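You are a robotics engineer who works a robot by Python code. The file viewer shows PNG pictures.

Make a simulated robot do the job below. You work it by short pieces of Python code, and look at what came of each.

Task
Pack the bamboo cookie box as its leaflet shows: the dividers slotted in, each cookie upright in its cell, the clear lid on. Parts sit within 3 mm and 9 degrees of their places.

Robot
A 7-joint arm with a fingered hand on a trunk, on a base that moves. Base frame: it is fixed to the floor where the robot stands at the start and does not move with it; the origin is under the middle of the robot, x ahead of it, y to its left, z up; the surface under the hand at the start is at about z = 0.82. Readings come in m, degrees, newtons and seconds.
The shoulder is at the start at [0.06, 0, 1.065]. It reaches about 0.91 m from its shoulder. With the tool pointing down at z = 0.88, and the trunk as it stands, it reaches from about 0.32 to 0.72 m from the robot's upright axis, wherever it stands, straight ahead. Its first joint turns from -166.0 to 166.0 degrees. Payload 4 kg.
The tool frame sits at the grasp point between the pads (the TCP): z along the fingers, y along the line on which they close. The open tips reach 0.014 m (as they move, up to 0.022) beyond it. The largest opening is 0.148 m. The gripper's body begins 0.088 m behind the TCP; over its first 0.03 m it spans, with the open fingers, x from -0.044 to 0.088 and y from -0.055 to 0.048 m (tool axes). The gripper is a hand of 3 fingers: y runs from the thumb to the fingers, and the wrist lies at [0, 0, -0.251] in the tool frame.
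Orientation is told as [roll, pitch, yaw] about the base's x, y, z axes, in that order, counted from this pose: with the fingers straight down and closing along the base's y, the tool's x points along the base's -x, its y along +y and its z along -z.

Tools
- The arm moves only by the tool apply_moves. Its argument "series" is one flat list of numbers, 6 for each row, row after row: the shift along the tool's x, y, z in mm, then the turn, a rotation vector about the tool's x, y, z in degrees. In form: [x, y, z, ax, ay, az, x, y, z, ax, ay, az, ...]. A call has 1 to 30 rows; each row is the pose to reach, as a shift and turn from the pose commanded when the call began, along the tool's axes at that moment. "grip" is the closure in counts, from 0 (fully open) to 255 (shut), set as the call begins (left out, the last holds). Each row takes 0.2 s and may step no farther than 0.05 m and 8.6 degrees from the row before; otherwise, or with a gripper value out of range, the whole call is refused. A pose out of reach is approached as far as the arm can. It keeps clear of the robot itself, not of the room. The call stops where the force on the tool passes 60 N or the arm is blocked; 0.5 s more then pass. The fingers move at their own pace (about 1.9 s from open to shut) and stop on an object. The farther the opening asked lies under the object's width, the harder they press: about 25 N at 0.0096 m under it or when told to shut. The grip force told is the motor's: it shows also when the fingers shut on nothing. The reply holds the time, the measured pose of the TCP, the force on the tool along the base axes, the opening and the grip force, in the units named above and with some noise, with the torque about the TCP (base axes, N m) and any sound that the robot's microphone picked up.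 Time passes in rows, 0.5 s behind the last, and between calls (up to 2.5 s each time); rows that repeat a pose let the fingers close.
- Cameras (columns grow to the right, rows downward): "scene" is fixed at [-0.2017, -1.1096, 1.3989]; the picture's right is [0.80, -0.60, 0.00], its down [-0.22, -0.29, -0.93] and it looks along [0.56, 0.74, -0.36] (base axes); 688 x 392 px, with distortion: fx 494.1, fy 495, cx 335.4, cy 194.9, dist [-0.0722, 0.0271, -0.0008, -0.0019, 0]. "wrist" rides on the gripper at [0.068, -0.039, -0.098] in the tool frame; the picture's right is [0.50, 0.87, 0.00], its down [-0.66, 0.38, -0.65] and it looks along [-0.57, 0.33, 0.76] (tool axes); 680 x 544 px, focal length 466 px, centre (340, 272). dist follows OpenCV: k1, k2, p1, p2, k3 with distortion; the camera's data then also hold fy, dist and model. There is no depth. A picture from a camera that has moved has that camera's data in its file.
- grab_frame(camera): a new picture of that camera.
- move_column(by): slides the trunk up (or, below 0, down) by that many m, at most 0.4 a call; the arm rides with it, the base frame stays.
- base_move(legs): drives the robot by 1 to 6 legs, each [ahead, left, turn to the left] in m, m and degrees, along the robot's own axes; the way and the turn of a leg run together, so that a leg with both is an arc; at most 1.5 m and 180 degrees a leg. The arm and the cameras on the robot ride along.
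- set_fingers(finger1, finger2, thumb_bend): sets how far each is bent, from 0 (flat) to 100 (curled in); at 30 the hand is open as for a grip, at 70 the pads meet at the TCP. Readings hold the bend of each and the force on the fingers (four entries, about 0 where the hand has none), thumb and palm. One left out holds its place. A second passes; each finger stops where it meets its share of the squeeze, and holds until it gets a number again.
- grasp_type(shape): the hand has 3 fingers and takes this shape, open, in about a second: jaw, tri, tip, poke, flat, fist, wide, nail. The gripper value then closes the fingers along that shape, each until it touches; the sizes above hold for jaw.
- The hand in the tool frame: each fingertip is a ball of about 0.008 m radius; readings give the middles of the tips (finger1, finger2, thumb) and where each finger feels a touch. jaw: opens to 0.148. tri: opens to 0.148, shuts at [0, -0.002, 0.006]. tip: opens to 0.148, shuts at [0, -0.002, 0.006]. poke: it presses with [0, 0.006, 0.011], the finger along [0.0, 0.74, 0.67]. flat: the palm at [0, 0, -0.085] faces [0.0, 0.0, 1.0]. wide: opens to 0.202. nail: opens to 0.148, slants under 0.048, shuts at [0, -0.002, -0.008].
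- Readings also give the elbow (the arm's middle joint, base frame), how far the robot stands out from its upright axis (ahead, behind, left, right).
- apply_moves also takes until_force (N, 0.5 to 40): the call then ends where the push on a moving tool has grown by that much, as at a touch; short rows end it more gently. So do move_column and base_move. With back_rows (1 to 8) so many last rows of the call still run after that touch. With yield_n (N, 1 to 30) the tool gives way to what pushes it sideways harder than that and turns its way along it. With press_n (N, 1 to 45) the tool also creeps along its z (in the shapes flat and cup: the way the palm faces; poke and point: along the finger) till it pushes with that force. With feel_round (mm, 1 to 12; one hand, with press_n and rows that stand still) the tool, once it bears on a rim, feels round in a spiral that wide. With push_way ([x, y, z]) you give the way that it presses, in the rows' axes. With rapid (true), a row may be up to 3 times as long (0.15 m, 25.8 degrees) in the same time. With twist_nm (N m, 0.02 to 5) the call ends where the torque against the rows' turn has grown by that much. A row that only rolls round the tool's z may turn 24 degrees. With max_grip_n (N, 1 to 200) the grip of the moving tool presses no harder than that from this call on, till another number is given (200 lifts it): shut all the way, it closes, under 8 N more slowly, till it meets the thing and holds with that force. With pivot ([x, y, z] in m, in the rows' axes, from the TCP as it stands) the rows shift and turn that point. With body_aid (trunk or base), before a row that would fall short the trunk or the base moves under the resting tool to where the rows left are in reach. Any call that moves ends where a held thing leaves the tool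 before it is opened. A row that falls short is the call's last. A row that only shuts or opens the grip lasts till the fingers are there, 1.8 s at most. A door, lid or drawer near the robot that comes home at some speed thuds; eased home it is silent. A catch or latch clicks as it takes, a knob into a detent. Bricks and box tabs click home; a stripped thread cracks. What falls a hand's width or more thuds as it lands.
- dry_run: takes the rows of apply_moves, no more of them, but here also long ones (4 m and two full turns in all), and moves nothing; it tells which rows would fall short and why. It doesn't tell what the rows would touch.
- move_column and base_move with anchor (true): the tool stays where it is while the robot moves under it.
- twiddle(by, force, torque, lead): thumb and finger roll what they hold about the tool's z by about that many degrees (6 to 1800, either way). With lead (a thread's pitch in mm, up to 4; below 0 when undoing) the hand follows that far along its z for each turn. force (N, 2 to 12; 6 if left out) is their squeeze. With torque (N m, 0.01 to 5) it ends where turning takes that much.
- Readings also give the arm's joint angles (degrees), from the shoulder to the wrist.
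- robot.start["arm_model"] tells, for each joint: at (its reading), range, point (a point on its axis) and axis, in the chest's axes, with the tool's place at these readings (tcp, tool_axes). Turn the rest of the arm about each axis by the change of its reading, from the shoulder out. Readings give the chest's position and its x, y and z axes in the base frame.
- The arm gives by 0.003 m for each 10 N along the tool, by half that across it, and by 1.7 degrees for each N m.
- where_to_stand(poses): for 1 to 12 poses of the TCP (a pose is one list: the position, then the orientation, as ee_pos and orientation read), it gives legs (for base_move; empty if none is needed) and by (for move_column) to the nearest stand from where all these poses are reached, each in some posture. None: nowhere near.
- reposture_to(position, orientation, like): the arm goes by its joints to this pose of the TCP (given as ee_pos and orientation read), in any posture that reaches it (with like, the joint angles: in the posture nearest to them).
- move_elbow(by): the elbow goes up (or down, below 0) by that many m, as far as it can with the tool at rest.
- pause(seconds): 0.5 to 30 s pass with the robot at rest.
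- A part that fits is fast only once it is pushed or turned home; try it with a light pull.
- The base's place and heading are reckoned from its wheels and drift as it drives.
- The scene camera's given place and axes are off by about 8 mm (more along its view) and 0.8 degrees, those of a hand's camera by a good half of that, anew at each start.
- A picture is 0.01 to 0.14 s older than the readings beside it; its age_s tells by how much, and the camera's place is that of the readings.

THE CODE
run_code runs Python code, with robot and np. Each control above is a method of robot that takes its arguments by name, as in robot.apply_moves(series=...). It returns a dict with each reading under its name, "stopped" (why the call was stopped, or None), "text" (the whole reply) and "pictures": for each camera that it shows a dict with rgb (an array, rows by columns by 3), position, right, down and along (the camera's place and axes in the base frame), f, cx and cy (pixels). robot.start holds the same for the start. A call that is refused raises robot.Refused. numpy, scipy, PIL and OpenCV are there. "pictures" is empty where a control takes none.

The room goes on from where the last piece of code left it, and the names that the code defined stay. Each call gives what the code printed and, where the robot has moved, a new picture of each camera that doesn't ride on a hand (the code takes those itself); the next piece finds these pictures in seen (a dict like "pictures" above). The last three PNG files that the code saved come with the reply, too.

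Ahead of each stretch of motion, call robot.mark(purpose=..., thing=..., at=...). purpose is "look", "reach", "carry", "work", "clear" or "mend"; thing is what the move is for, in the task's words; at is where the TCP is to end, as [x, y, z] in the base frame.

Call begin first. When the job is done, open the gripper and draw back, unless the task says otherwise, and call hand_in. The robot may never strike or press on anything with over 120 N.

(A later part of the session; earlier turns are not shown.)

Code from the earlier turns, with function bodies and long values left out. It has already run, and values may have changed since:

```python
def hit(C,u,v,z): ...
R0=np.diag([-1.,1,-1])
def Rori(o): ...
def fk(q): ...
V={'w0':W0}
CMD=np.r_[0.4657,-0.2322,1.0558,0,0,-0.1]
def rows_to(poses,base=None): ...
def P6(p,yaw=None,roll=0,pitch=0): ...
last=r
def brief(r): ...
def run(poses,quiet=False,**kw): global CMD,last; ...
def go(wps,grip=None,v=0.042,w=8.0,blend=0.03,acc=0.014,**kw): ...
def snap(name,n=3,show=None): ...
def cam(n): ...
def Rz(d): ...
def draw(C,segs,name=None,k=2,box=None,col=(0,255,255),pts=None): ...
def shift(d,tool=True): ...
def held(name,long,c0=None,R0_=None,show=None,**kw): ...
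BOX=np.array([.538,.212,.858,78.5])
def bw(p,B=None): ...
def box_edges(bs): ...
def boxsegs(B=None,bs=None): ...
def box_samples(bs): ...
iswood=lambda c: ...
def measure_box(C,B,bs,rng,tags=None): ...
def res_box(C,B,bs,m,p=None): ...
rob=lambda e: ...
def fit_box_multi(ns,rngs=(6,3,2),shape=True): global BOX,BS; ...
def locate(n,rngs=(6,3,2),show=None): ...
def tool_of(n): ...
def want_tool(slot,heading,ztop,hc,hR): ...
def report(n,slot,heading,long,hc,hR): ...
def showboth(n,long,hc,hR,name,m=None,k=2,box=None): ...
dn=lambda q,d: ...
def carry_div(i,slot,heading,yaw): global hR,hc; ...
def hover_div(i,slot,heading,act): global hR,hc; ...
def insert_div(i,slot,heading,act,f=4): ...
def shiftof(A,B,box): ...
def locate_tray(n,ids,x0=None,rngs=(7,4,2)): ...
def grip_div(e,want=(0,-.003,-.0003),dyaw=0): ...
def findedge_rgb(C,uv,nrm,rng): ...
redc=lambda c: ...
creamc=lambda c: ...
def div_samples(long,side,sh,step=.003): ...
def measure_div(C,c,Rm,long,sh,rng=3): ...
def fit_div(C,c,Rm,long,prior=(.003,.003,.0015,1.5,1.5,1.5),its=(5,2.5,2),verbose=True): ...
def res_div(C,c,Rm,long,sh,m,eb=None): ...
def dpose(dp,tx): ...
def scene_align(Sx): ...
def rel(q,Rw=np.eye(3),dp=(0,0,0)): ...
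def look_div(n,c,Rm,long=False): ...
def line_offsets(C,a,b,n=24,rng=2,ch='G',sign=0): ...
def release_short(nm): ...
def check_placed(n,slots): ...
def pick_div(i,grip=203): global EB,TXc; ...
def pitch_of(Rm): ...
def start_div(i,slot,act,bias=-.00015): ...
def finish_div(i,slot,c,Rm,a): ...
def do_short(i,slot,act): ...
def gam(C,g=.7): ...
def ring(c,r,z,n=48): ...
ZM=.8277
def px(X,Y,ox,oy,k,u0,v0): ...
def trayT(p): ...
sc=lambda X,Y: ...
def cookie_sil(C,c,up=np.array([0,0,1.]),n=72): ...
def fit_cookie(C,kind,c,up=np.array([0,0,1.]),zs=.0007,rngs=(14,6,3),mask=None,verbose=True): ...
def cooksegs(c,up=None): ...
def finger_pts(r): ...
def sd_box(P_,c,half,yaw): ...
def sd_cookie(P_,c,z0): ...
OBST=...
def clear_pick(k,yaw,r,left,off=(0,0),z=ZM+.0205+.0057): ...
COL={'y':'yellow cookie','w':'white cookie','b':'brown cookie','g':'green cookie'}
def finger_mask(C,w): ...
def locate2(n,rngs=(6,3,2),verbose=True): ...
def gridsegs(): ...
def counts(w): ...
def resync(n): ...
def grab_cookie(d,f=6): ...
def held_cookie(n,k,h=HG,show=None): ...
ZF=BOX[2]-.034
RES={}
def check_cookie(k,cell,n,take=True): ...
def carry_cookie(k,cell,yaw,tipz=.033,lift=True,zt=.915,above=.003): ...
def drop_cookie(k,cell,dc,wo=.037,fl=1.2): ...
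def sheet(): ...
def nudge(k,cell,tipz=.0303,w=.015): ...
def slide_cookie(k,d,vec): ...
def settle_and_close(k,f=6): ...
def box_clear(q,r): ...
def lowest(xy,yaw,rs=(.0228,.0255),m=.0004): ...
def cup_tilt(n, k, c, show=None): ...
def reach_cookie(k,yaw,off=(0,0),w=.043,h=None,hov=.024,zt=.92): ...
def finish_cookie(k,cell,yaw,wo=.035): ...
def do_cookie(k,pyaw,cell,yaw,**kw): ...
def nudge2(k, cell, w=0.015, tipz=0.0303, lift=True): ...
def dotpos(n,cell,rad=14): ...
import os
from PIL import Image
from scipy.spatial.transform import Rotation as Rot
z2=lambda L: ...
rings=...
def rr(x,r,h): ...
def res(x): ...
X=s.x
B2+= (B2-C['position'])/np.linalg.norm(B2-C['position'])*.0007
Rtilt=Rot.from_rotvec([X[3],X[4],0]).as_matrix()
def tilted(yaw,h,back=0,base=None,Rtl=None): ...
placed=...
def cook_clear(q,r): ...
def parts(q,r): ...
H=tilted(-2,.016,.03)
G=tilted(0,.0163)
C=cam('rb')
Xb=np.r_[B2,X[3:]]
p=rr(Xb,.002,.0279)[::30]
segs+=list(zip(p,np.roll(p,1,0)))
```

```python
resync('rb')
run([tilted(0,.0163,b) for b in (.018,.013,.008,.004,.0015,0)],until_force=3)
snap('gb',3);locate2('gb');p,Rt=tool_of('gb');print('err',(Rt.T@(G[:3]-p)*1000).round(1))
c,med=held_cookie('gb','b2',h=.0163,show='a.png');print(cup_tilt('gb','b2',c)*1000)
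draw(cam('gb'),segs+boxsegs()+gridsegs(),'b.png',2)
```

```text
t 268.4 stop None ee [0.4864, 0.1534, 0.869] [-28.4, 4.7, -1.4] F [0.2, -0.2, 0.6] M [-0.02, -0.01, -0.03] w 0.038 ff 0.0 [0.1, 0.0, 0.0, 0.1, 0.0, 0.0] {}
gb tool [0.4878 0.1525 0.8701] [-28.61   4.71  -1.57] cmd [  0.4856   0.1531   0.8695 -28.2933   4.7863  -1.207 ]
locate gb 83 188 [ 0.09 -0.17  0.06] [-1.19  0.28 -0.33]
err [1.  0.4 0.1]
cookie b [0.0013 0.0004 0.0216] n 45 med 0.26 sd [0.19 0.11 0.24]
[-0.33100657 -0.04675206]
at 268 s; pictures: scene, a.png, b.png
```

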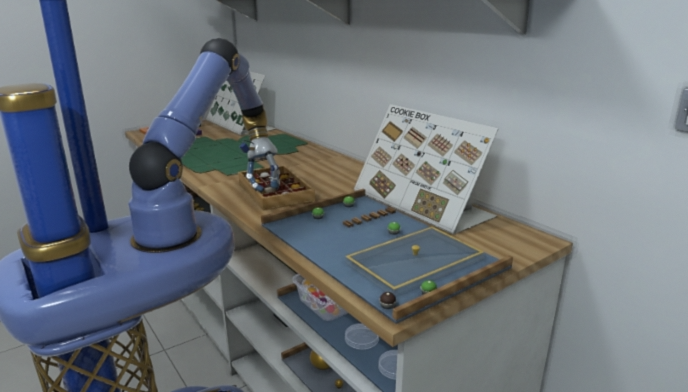

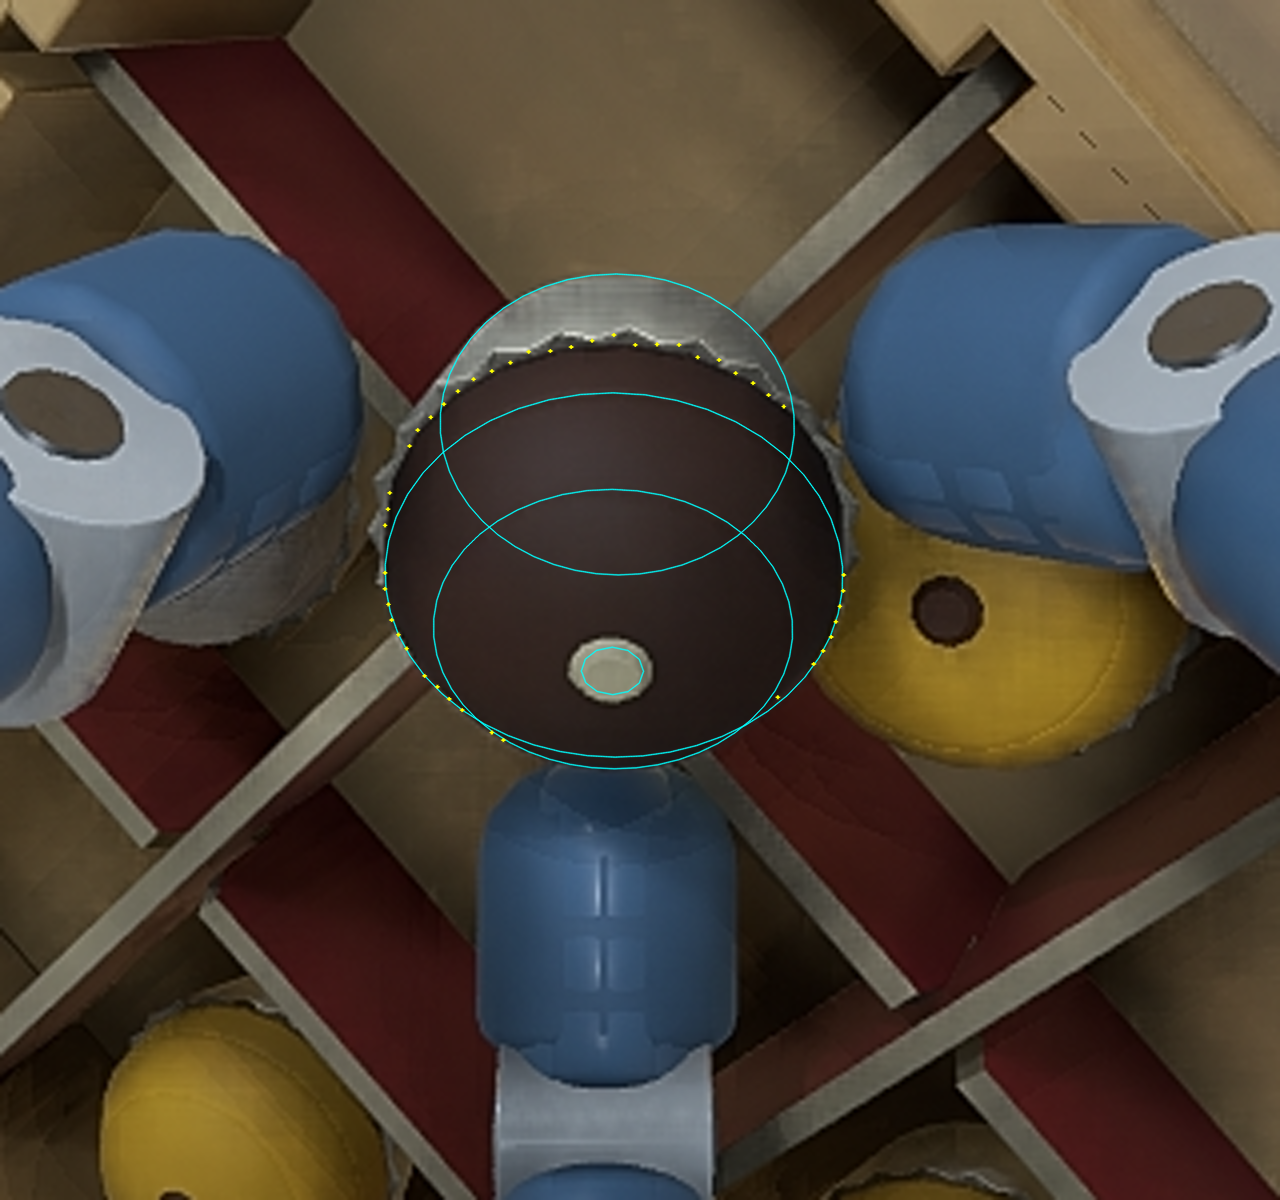

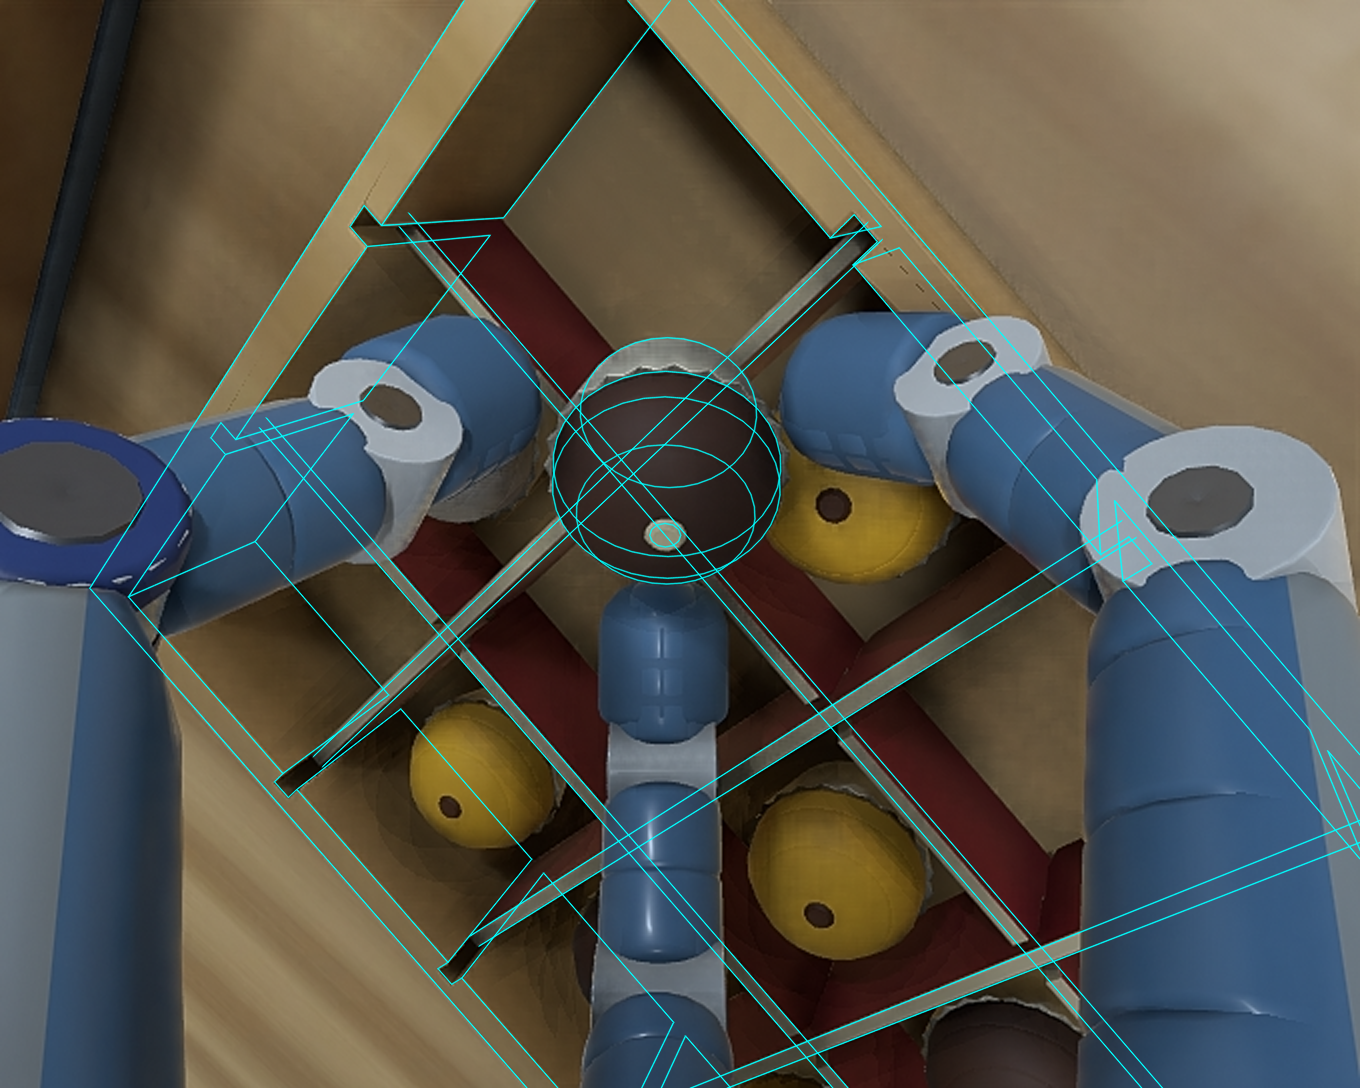

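```python
q=shift([.0007,.0002,0])
run([q]*4,grip=255,max_grip_n=6);print(last['fingertips'])
snap('gb2',2);c,med=held_cookie('gb2','b2',h=.0163,show='a.png');print(cup_tilt('gb2','b2',c)*1000)
print([(y,lowest(bw([-.052,0,0])[:2],y)) for y in (-26.6,-11.6,0)])
```

```text
t 270.0 stop None ee [0.4842, 0.1544, 0.8692] [-28.4, 4.7, -1.6] F [1.3, 0.0, 0.2] M [0.0, 0.05, 0.02] w 0.0299 ff 4.1 [4.5, 3.0, 0.1, 0.0, 3.5, 0.0] {'touch': [[0.0153, 0.0079, 0.0071], [-0.0144, 0.0079, 0.0073], [0.0016, -0.0159, 0.007]]}
[[0.0218, 0.0113, 0.0058], [-0.0195, 0.0099, 0.0059], [0.0005, -0.0222, 0.0062]]
gb2 tool [0.4863 0.1536 0.8696] [-28.59   4.57  -1.57] cmd [  0.4849   0.1533   0.8695 -28.2933   4.7863  -1.207 ]
cookie b [0.0011 0.0009 0.0218] n 31 med 0.26 sd [0.23 0.13 0.28]
[-0.29867024  0.27484573]
[(-26.6, np.float64(0.03279999999999998)), (-11.6, np.float64(0.03279999999999998)), (0, np.float64(0.03279999999999998))]
at 270 s; pictures: scene, a.png
```

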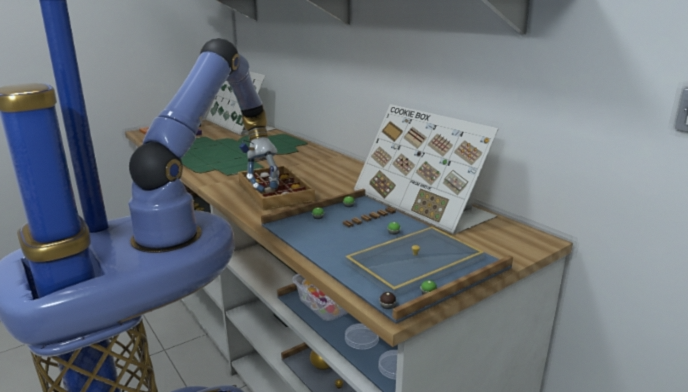

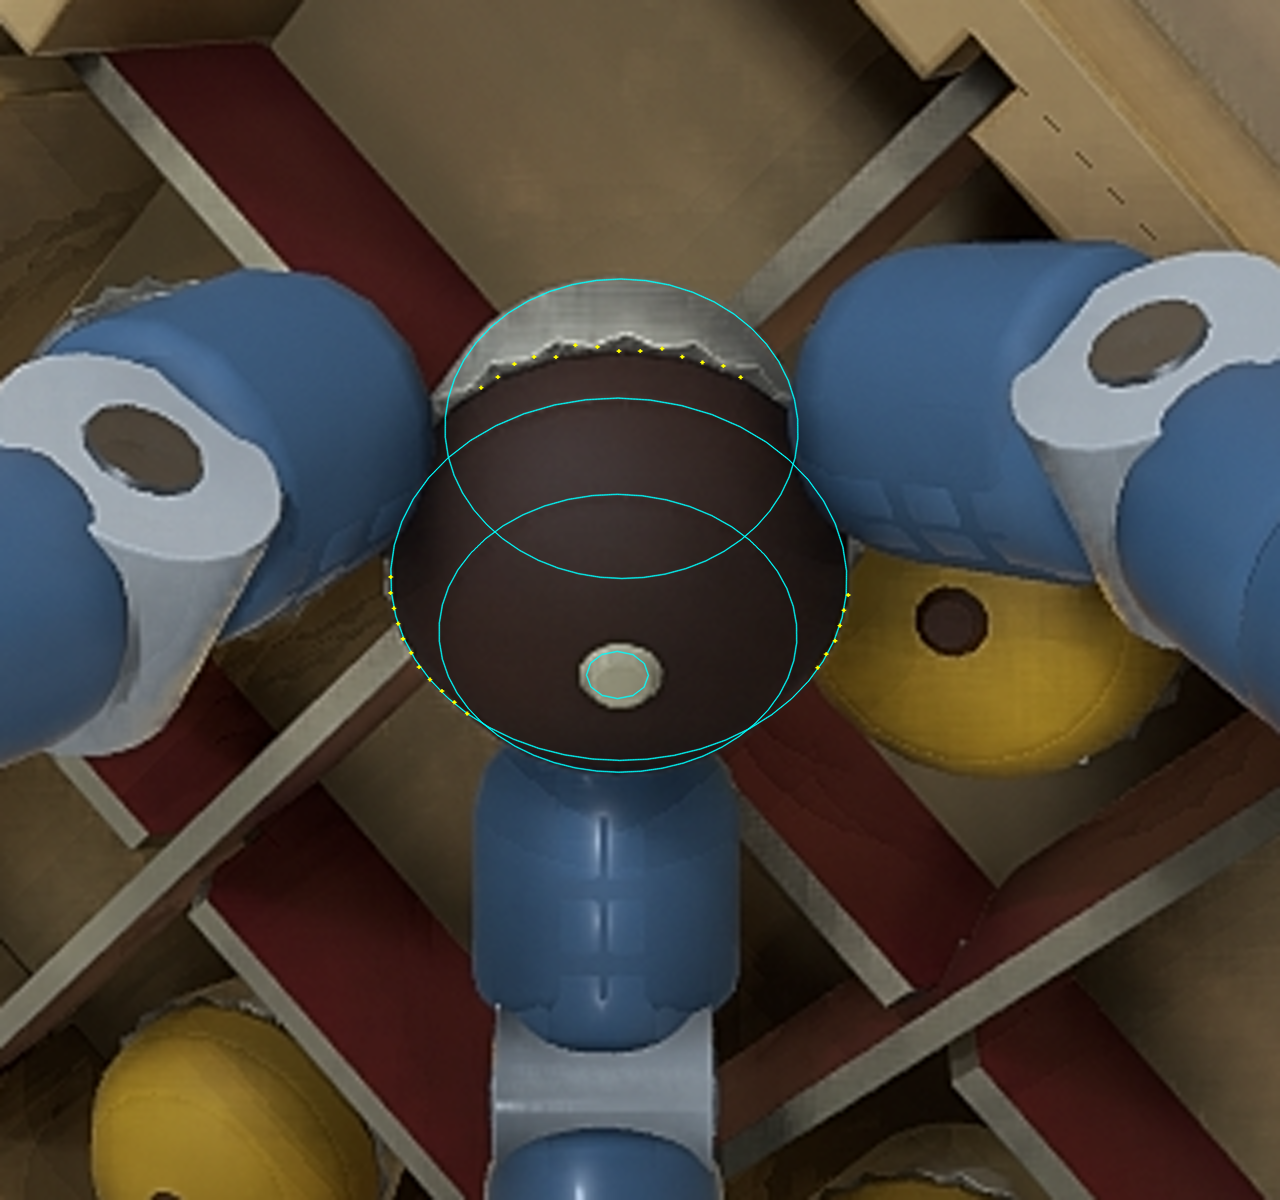

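```python
HG=.0158
def finish_cookie(k,cell,yaw,wo=.035,**kw):
    t=bw([*cell,0])[:2];tz=lowest(t,yaw)
    dc=carry_cookie(k,cell,yaw,tz,above=.004,**kw)
    if dc is None:return False
    d,cH=dc;tl=cup_tilt('c_'+k,k,cH);comp=np.r_[4*tl+[.0002,.0002],0];comp*=min(1,.003/max(np.linalg.norm(comp),1e-9))
    xy=(CMD[:3]+d+Rori(CMD[3:])@comp)[:2];tz=lowest(xy,yaw);q=P6([*xy,ZF+tz+.0057]);q1=q.copy();q1[2]=(q[2]+CMD[2])/2
    print('tilt',(tl*1000).round(2),'comp',(comp*1000).round(1),'tip z',round(tz,4))
    r=run([q1,q],quiet=True,max_grip_n=2.5)
    if r['stopped']:brief(r);return False
    n='e_'+k;snap(n,2);locate2(n,verbose=False);p,Rt=tool_of(n);c2,_=held_cookie(n,k,h=HG);e=Rz(BOX[3]).T@(p+Rt@c2-bw([*cell,-.034]))*1000;print('at release',e.round(1),last['force'],last['finger forces'],(cup_tilt(n,k,c2)*1000).round(2))
    robot.mark(purpose='clear',thing=COL[k[0]],at=[float(CMD[0]),float(CMD[1]),.884])
    run([CMD.copy()],grip=counts(wo),max_grip_n=6)
    ok=check_cookie(k,cell,'d_'+k);dd=np.r_[(RES[k]-e)[:2],0];print('fall shift in tool',(Rt.T@Rz(BOX[3])@dd).round(1));return ok
def sheet():
    fs=[f for f in('a.png','c.png') if os.path.exists(f)]
    ims=[Image.open(f).resize((850,680)) for f in fs]
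    if ims:Image.fromarray(np.hstack([np.array(i) for i in ims])).save('s.png')
    for f in('a.png','b.png','c.png'):
        if os.path.exists(f):os.remove(f)
ok=finish_cookie('b2',(-.052,0),-11.6,lift=False,zt=.897);print(ok)
```

```text
c_b2 tool [0.5292 0.1592 0.8661] [ -0.54  -0.31 -12.13] cmd [  0.5279   0.1613   0.8672   0.       0.     -11.6   ]
locate c_b2 80 191 [ 0.03 -0.02  0.03] [0.52 0.47 1.21]
cookie b [0.0003 0.0011 0.0222] n 31 med 0.22 sd [0.25 0.14 0.33]
w 0.0318 ff [4.1, 1.7, 0.0, 0.0, 3.1, 0.2] over cell [-0.3 -2.  20.5]
tilt [-0.33  0.27] comp [-1.1  1.3  0. ] tip z 0.0328
e_b2 tool [0.5297 0.1618 0.8626] [ -0.47  -0.33 -12.1 ] cmd [  0.5292   0.1614   0.8631   0.       0.     -11.6   ]
cookie b [-0.0012  0.0011  0.0237] n 32 med 0.54 sd [0.26 0.16 0.33]
at release [ 1.8 -2.3 15. ] [-0.3, -0.3, -0.7] [2.2, 0.8, 0.1, 0.1, 2.1, 0.0] [-1.11 -0.5 ]
t 273.7 stop None ee [0.5277, 0.1639, 0.8633] [-0.4, -0.2, -11.9] F [-0.1, 0.6, 0.5] M [0.01, -0.01, 0.0] w 0.0349 ff 0.0 [0.0, 0.0, 0.1, 0.0, 0.3, 0.0] {}
d_b2 tool [0.5297 0.162  0.8623] [ -0.44  -0.34 -12.09] cmd [  0.5292   0.1614   0.8631   0.       0.     -11.6   ]
locate d_b2 84 190 [-0.05 -0.    0.03] [-0.65  0.18  0.74]
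cookie b [0.5244 0.1585 0.825 ] n 33 med 0.23 sd [0.19 0.13 0.3 ]
==> b2 (-0.052, 0) off [-3.4  2.9  0.4]
fall shift in tool [ 5.2 -5.3  0. ]
False
at 274 s; pictures: scene, b.png, c.png
```

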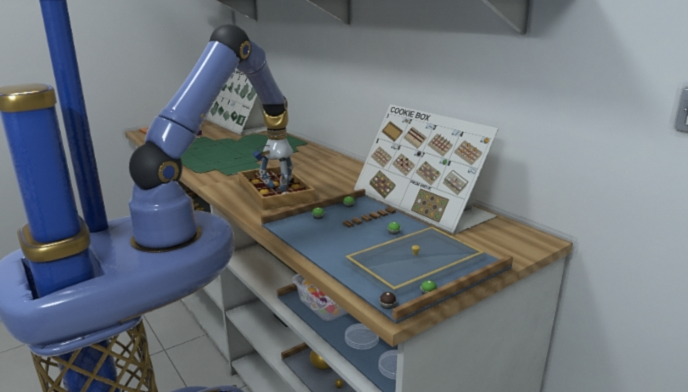

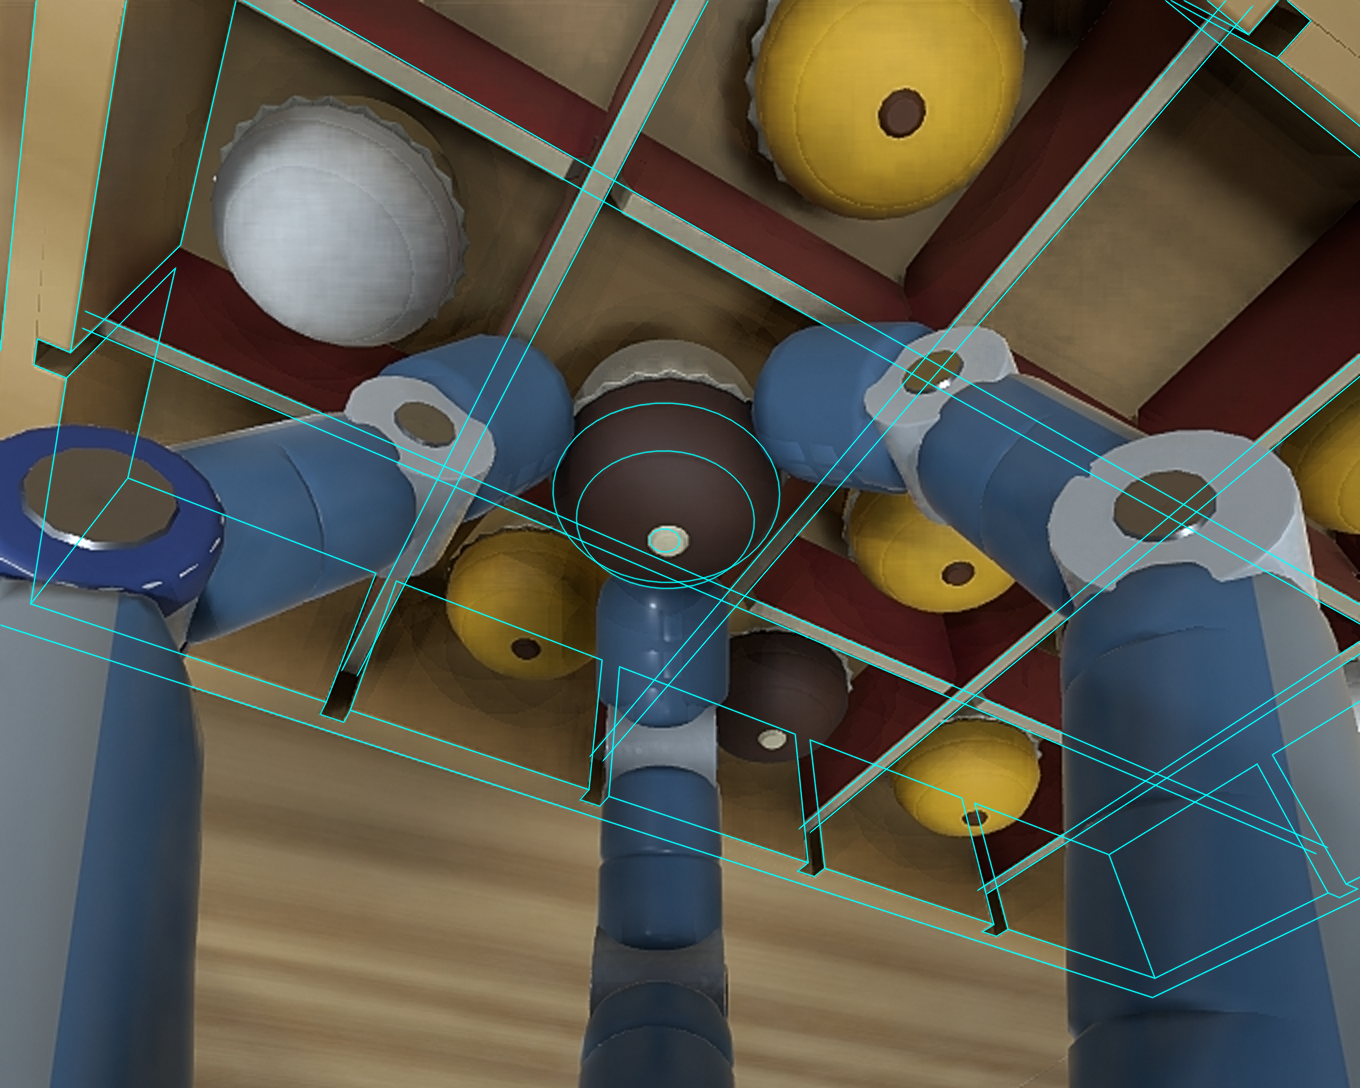

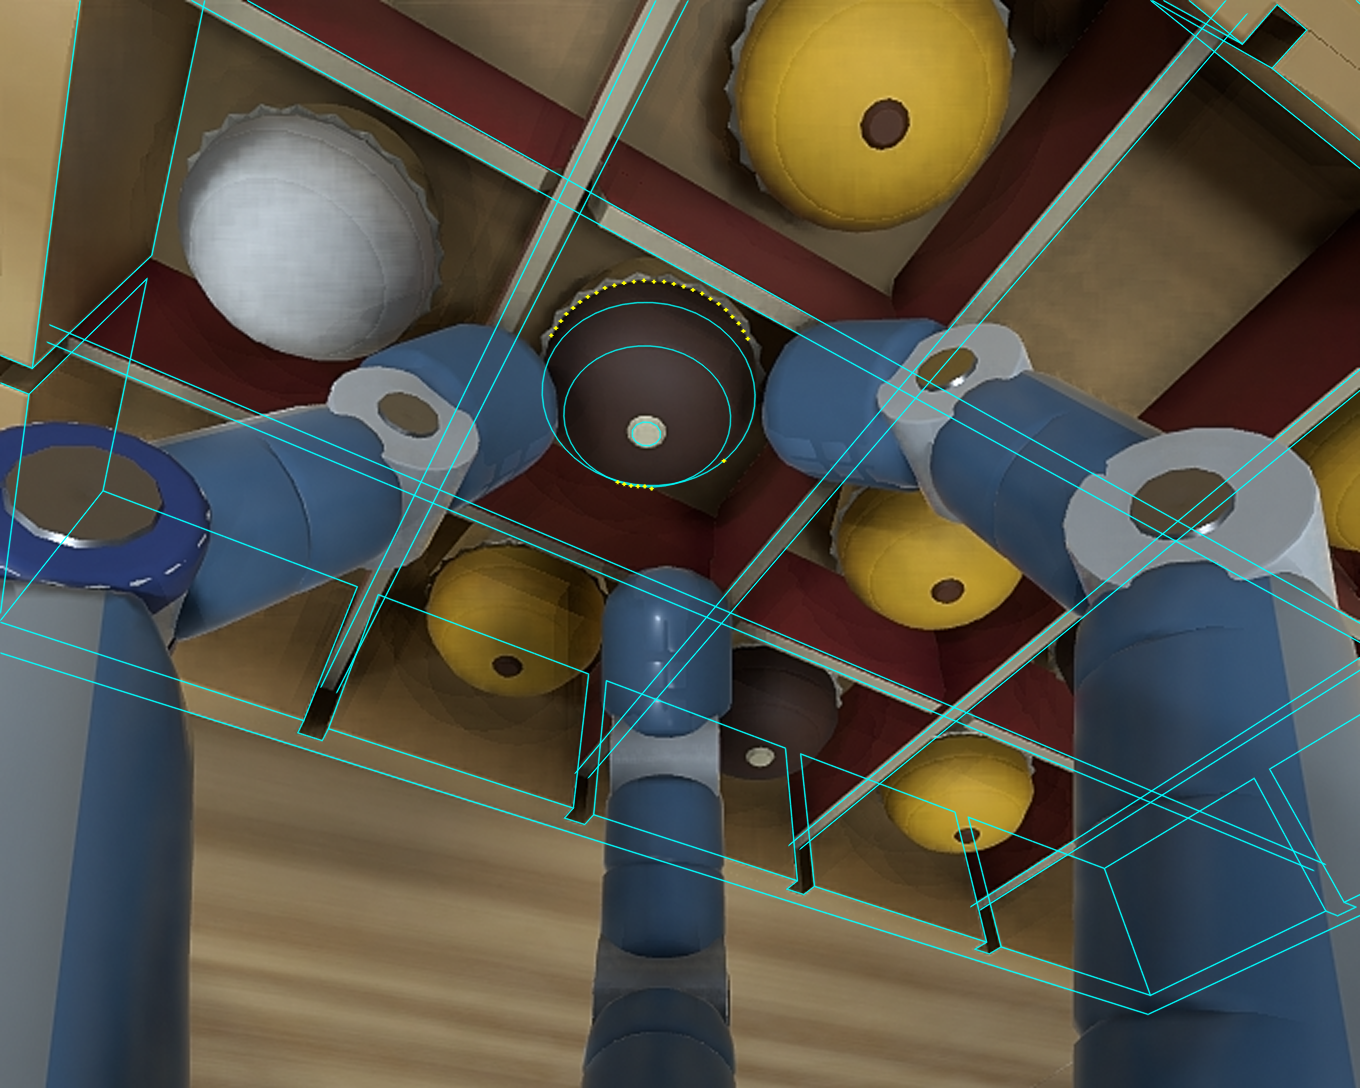

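```python
print(nudge2('b2',(-.052,0)))
placed['b2']=(-.052,0)
print('y5',dotpos('d_b2',(-.052,.052),30),'b2',dotpos('d2_b2',(-.052,0)))
r0=dict(RES);check_cookie('w2',(-.104,0),'d2_b2',take=False)
```

```text
cage share 1.0 tip z 0.0303
n_b2 tool [0.5219 0.1587 0.8633] [ -0.44  -0.3  -12.07] cmd [  0.5244   0.1585   0.863    0.       0.     -11.6   ]
tool in cell [-3.7  3.3 38.4]
t 276.5 stop None ee [0.5237, 0.1599, 0.8611] [-0.4, -0.2, -11.9] F [0.3, 0.7, 2.0] M [-0.03, -0.03, -0.02] w 0.0174 ff 0.0 [0.2, 0.0, 0.0, 0.0, 1.0, 0.0] {'touch': [None, None, [-0.0006, -0.013, 0.0119]]}
n2_b2 tool [0.5235 0.1591 0.86  ] [ -0.46  -0.2  -12.08] cmd [  0.5244   0.1585   0.8607   0.       0.     -11.6   ]
tool in cell [-3.6  3.2 36.3]
t 277.4 stop None ee [0.5272, 0.1635, 0.8608] [-0.5, -0.2, -12.0] F [0.5, -0.3, 3.1] M [-0.05, 0.02, -0.02] w 0.0154 ff 0.1 [0.3, 0.1, 0.1, 0.0, 3.1, 0.0] {'touch': [None, None, [0.0009, -0.0124, 0.0123]]}
d2_b2 tool [0.5303 0.1631 0.8878] [ -0.48  -0.31 -12.03] cmd [  0.5289   0.1619   0.8867   0.       0.     -11.6   ]
locate d2_b2 102 240 [ 0.01  0.03 -0.09] [-0.98 -1.25 -0.87]
cookie b [0.5274 0.1606 0.8248] n 43 med 0.23 sd [0.18 0.1  0.34]
==> b2 (-0.052, 0) off [-0.7  0.4  0.2]
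True
y5 [-0. -0.] b2 [-1.   0.4]
cookie w [0.5178 0.1092 0.8246] n 47 med 0.39 sd [0.18 0.12 0.32]
==> w2 (-0.104, 0) off [-1.  -0.6  0. ]
at 279 s; pictures: scene, c.png
```

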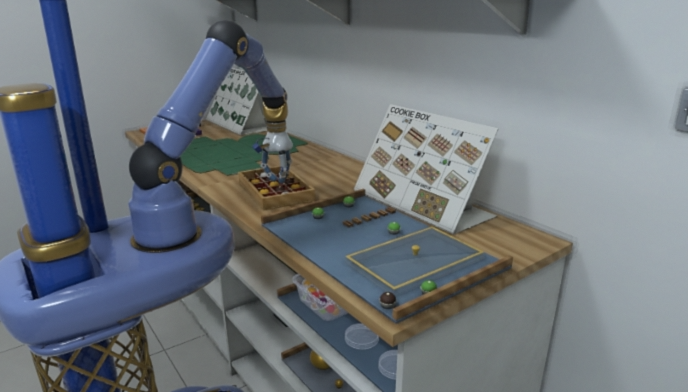

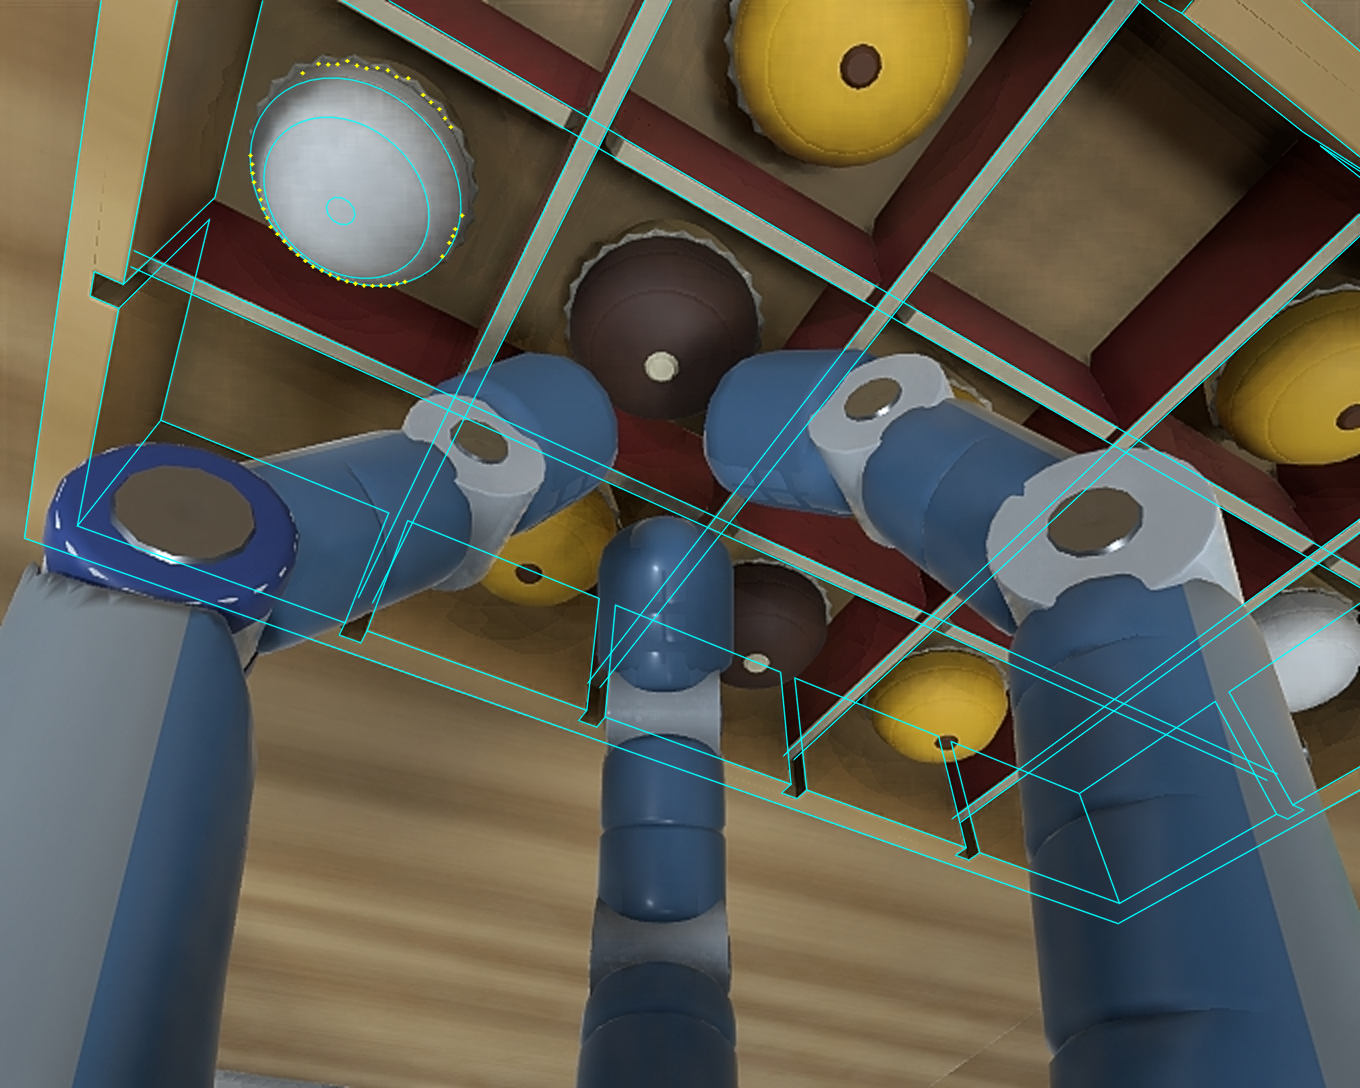

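```python
check_cookie('y5',(-.052,.052),'d2_b2',take=False)
HG=.0148
d,ok=reach_cookie('b4',-58,hov=.028);print(d,ok)
C=cam('r_b4');draw(C,[],'b.png',2)
```

```text
cookie y [0.4772 0.1719 0.8248] n 44 med 0.26 sd [0.11 0.11 0.34]
==> y5 (-0.052, 0.052) off [ 0.2 -0.2  0.2]
r_b4 tool [ 0.3697 -0.5021  0.8789] [  0.25  -0.4  -58.39] cmd [  0.3762  -0.5018   0.8762   0.       0.     -58.    ]
cookie b [ 0.3763 -0.5066  0.8286] n 66 med 0.13 sd [0.23 0.15 0.34]
moved by [ 0.  -4.8] in tool [-6.9  3.1 50.4]
[ 0.00659782 -0.00447189 -0.03024574] True
at 283 s; pictures: scene, c.png, a.png, b.png
```

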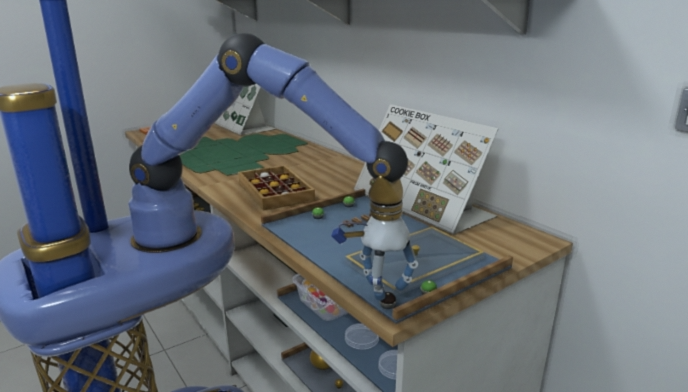

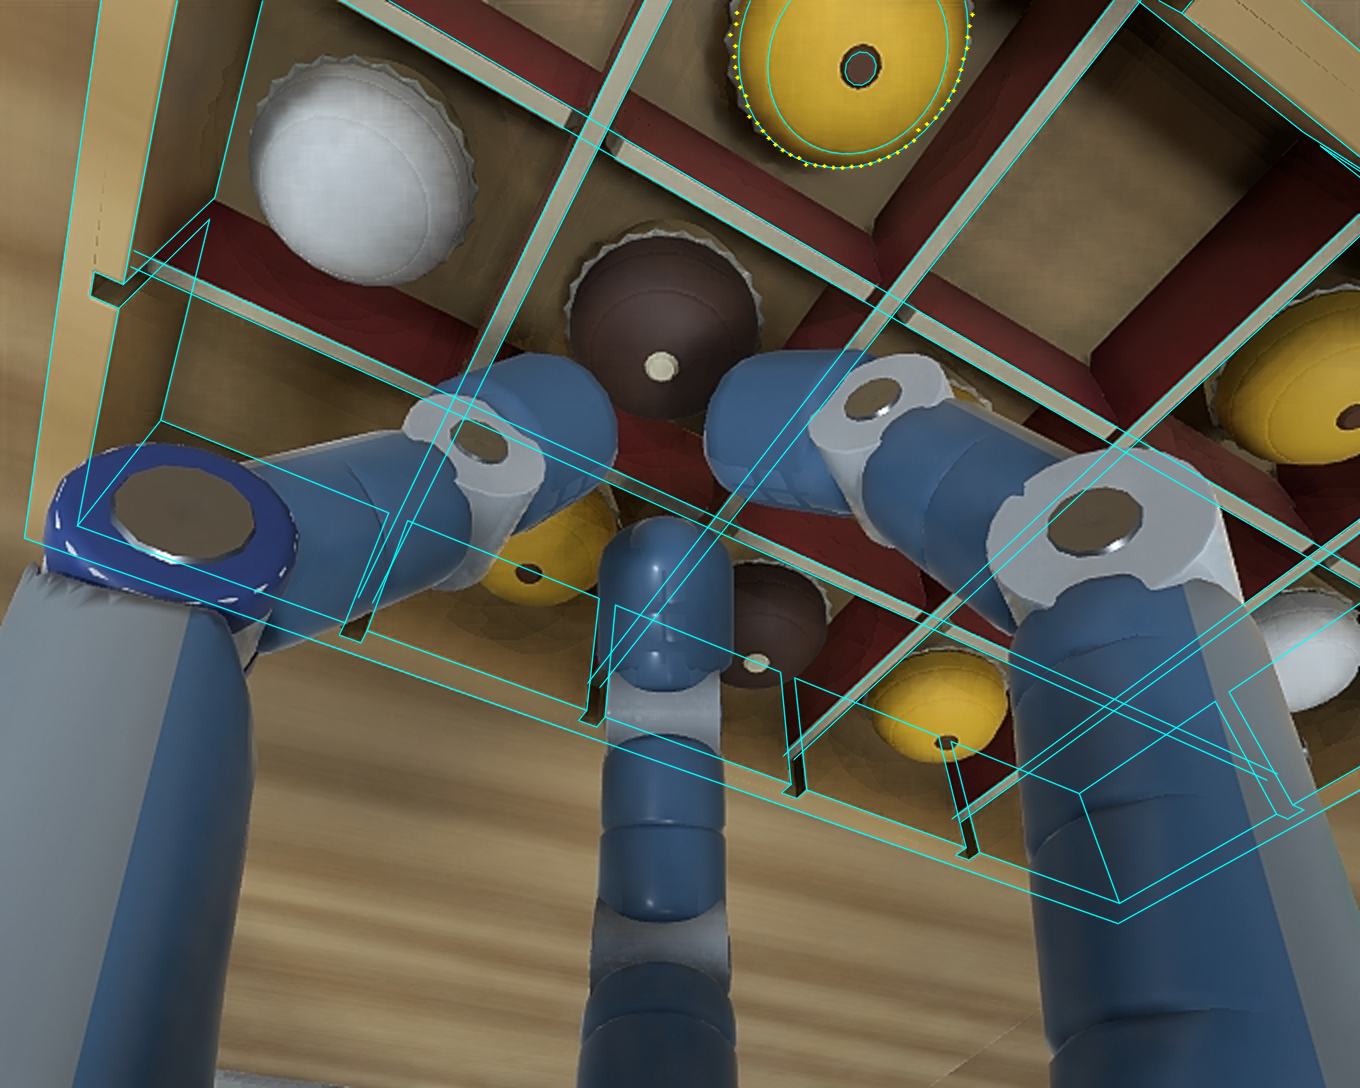

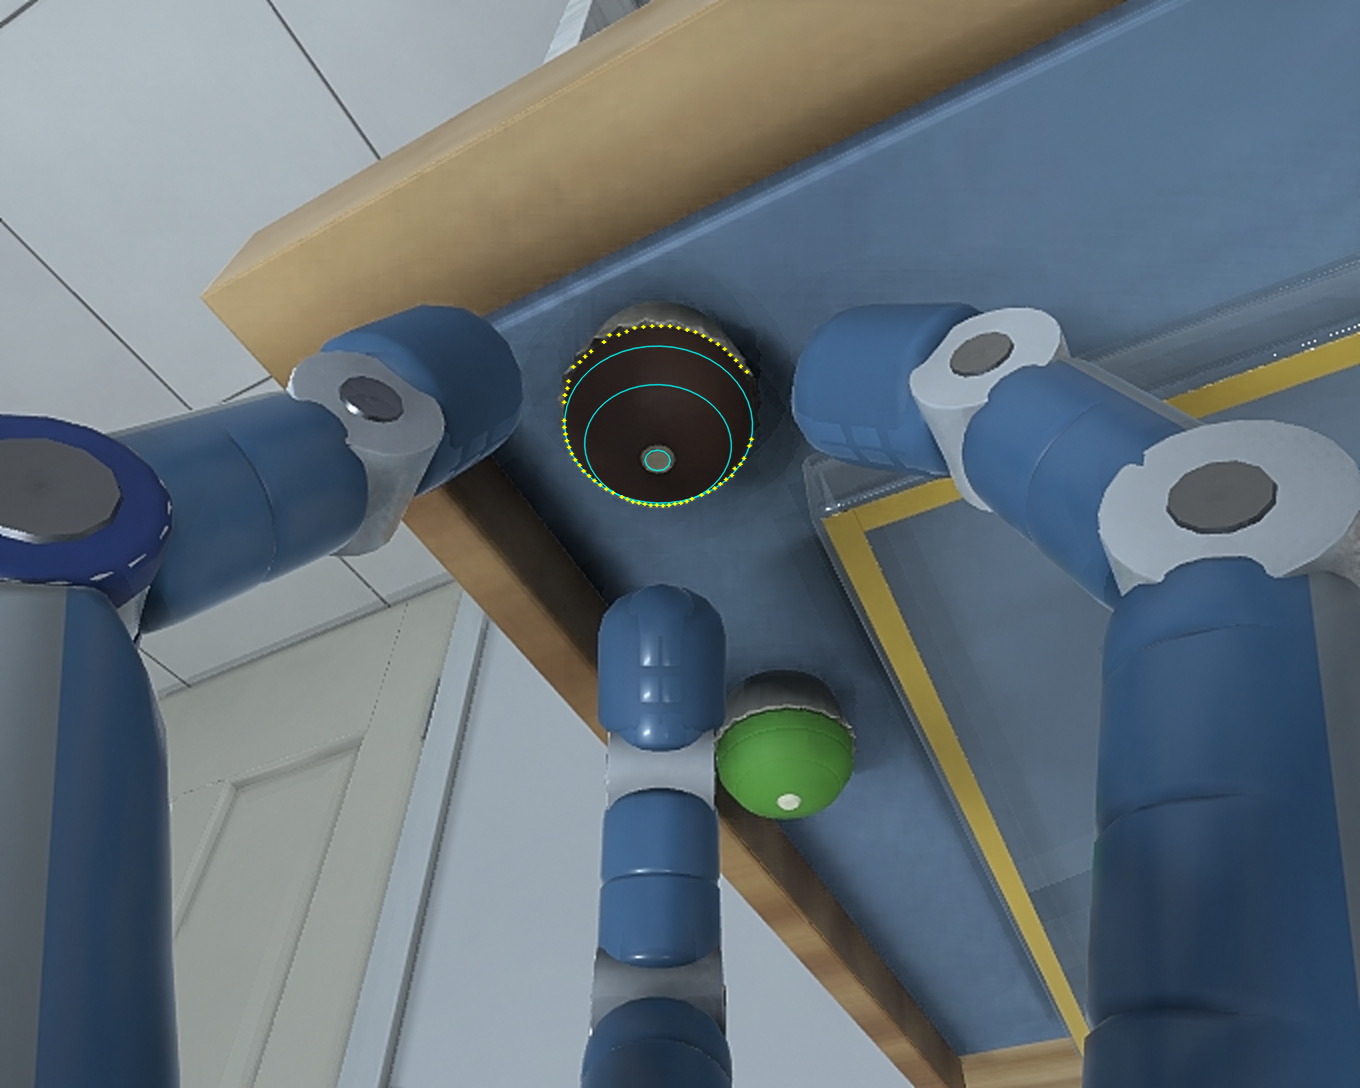

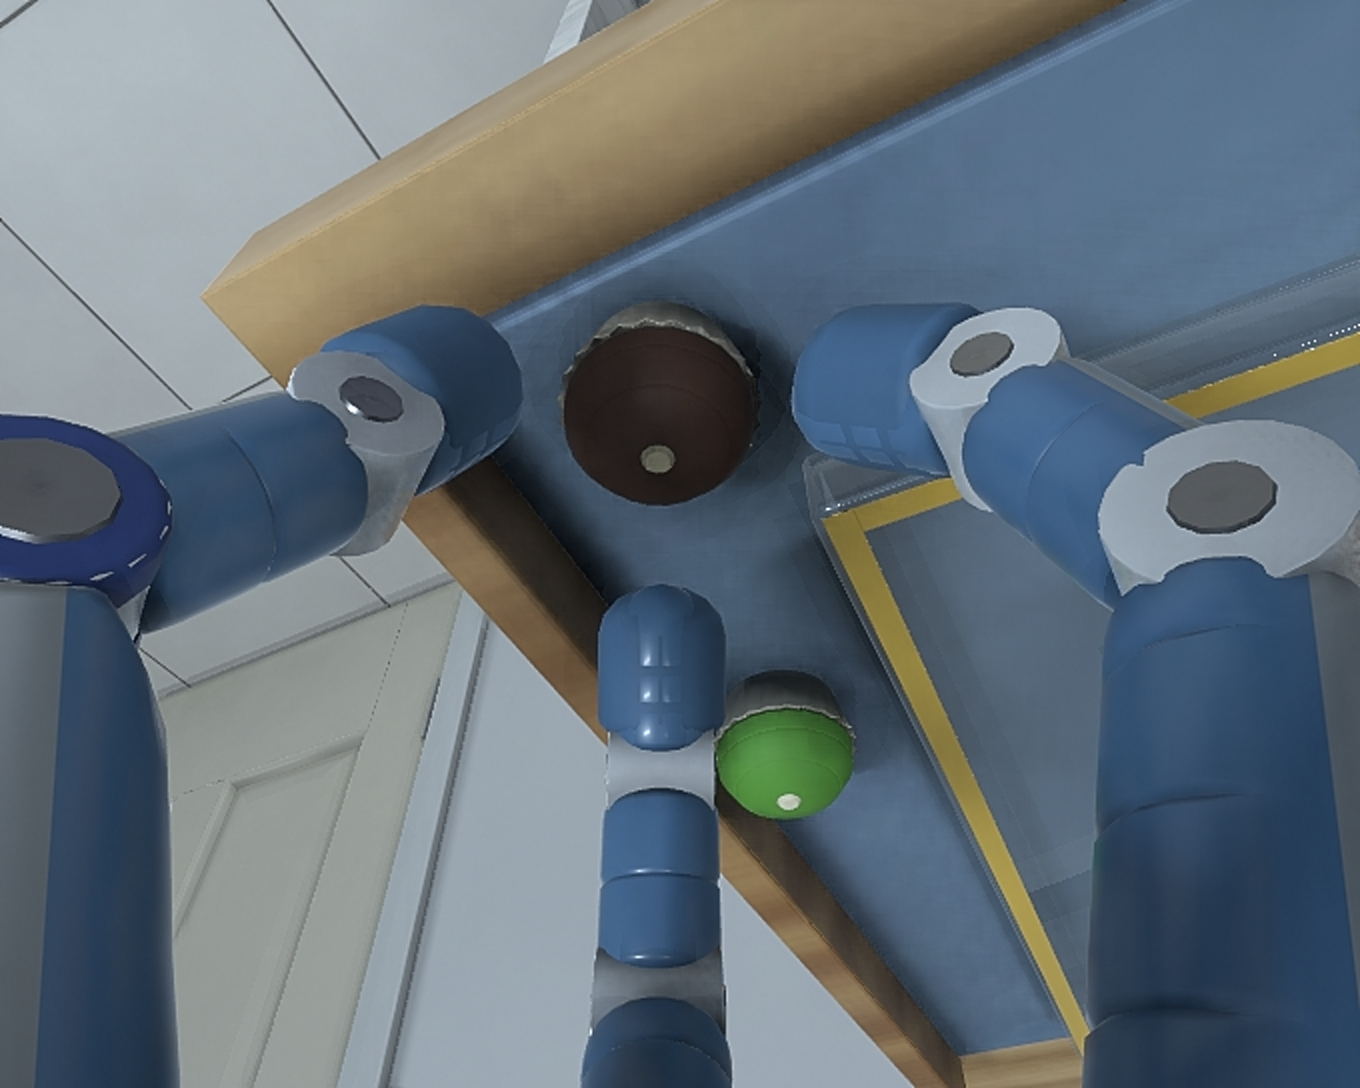

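```python
C=cam('r_b4');cb4,_,_=fit_cookie(C,'b',[.3763,-.5066,ZM],mask=finger_mask(V['r_b4'],.043),zs=.001)
zm=cb4[2]-.0004;print('mat z here',zm)
g=hit(C,789/2,802/2,cb4[2]+.0279);print('g4 dot',g)
cg4,q,_=fit_cookie(C,'g',[g[0],g[1],cb4[2]],mask=finger_mask(V['r_b4'],.043),zs=.001)
for nm,px,z in [('rail foot',[(500,462),(600,592),(790,835),(962,1058)],zm),('rail top in',[(450,492),(598,668),(725,822),(945,1080)],zm+.0208),('rail top out',[(405,522),(605,742),(725,880),(915,1085)],zm+.0208),('lid yellow outer',[(822,519),(945,478),(1085,1045),(1355,335)],zm+.0198),('lid foot',[(806,462),(1090,362),(1358,257)],zm)]:
    print(nm,[hit(C,(u-.5)/2,(v-.5)/2,z)[:2].round(4).tolist() for u,v in px])
print(OBST)
draw(C,[],'a.png',8,(380,200,520,320))
```

```text
cookie b [ 0.3763 -0.5067  0.8285] n 66 med 0.23 sd [0.23 0.15 0.34]
mat z here 0.8281098411758763
g4 dot [ 0.47361086 -0.52653014  0.85640984]
cookie g [ 0.4724 -0.5263  0.8293] n 59 med 0.01 sd [0.82 0.28 0.55]
rail foot [[0.3799, -0.5446], [0.4195, -0.5458], [0.5296, -0.5483], [0.7155, -0.5534]]
rail top in [[0.3701, -0.5444], [0.4213, -0.5457], [0.4847, -0.5479], [0.6746, -0.5522]]
rail top out [[0.3718, -0.5556], [0.4433, -0.5573], [0.5095, -0.5602], [0.6742, -0.5635]]
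lid yellow outer [[0.4069, -0.4901], [0.4083, -0.4679], [0.6688, -0.5003], [0.4113, -0.4042]]
lid foot [[0.4082, -0.4916], [0.4118, -0.4377], [0.4126, -0.3941]]
{'railL': (array([ 0.5500015 , -0.00576355,  0.836     ]), [0.179, 0.0055, 0.0125], np.float64(-1.6200000000000045)), 'railR': (array([ 0.5315, -0.5535,  0.836 ]), [0.179, 0.0055, 0.0125], -2.0), 'lid': (array([ 0.5484, -0.4102,  0.838 ]), [0.14, 0.088, 0.01], -2.5)}
at 283 s; pictures: a.png
```

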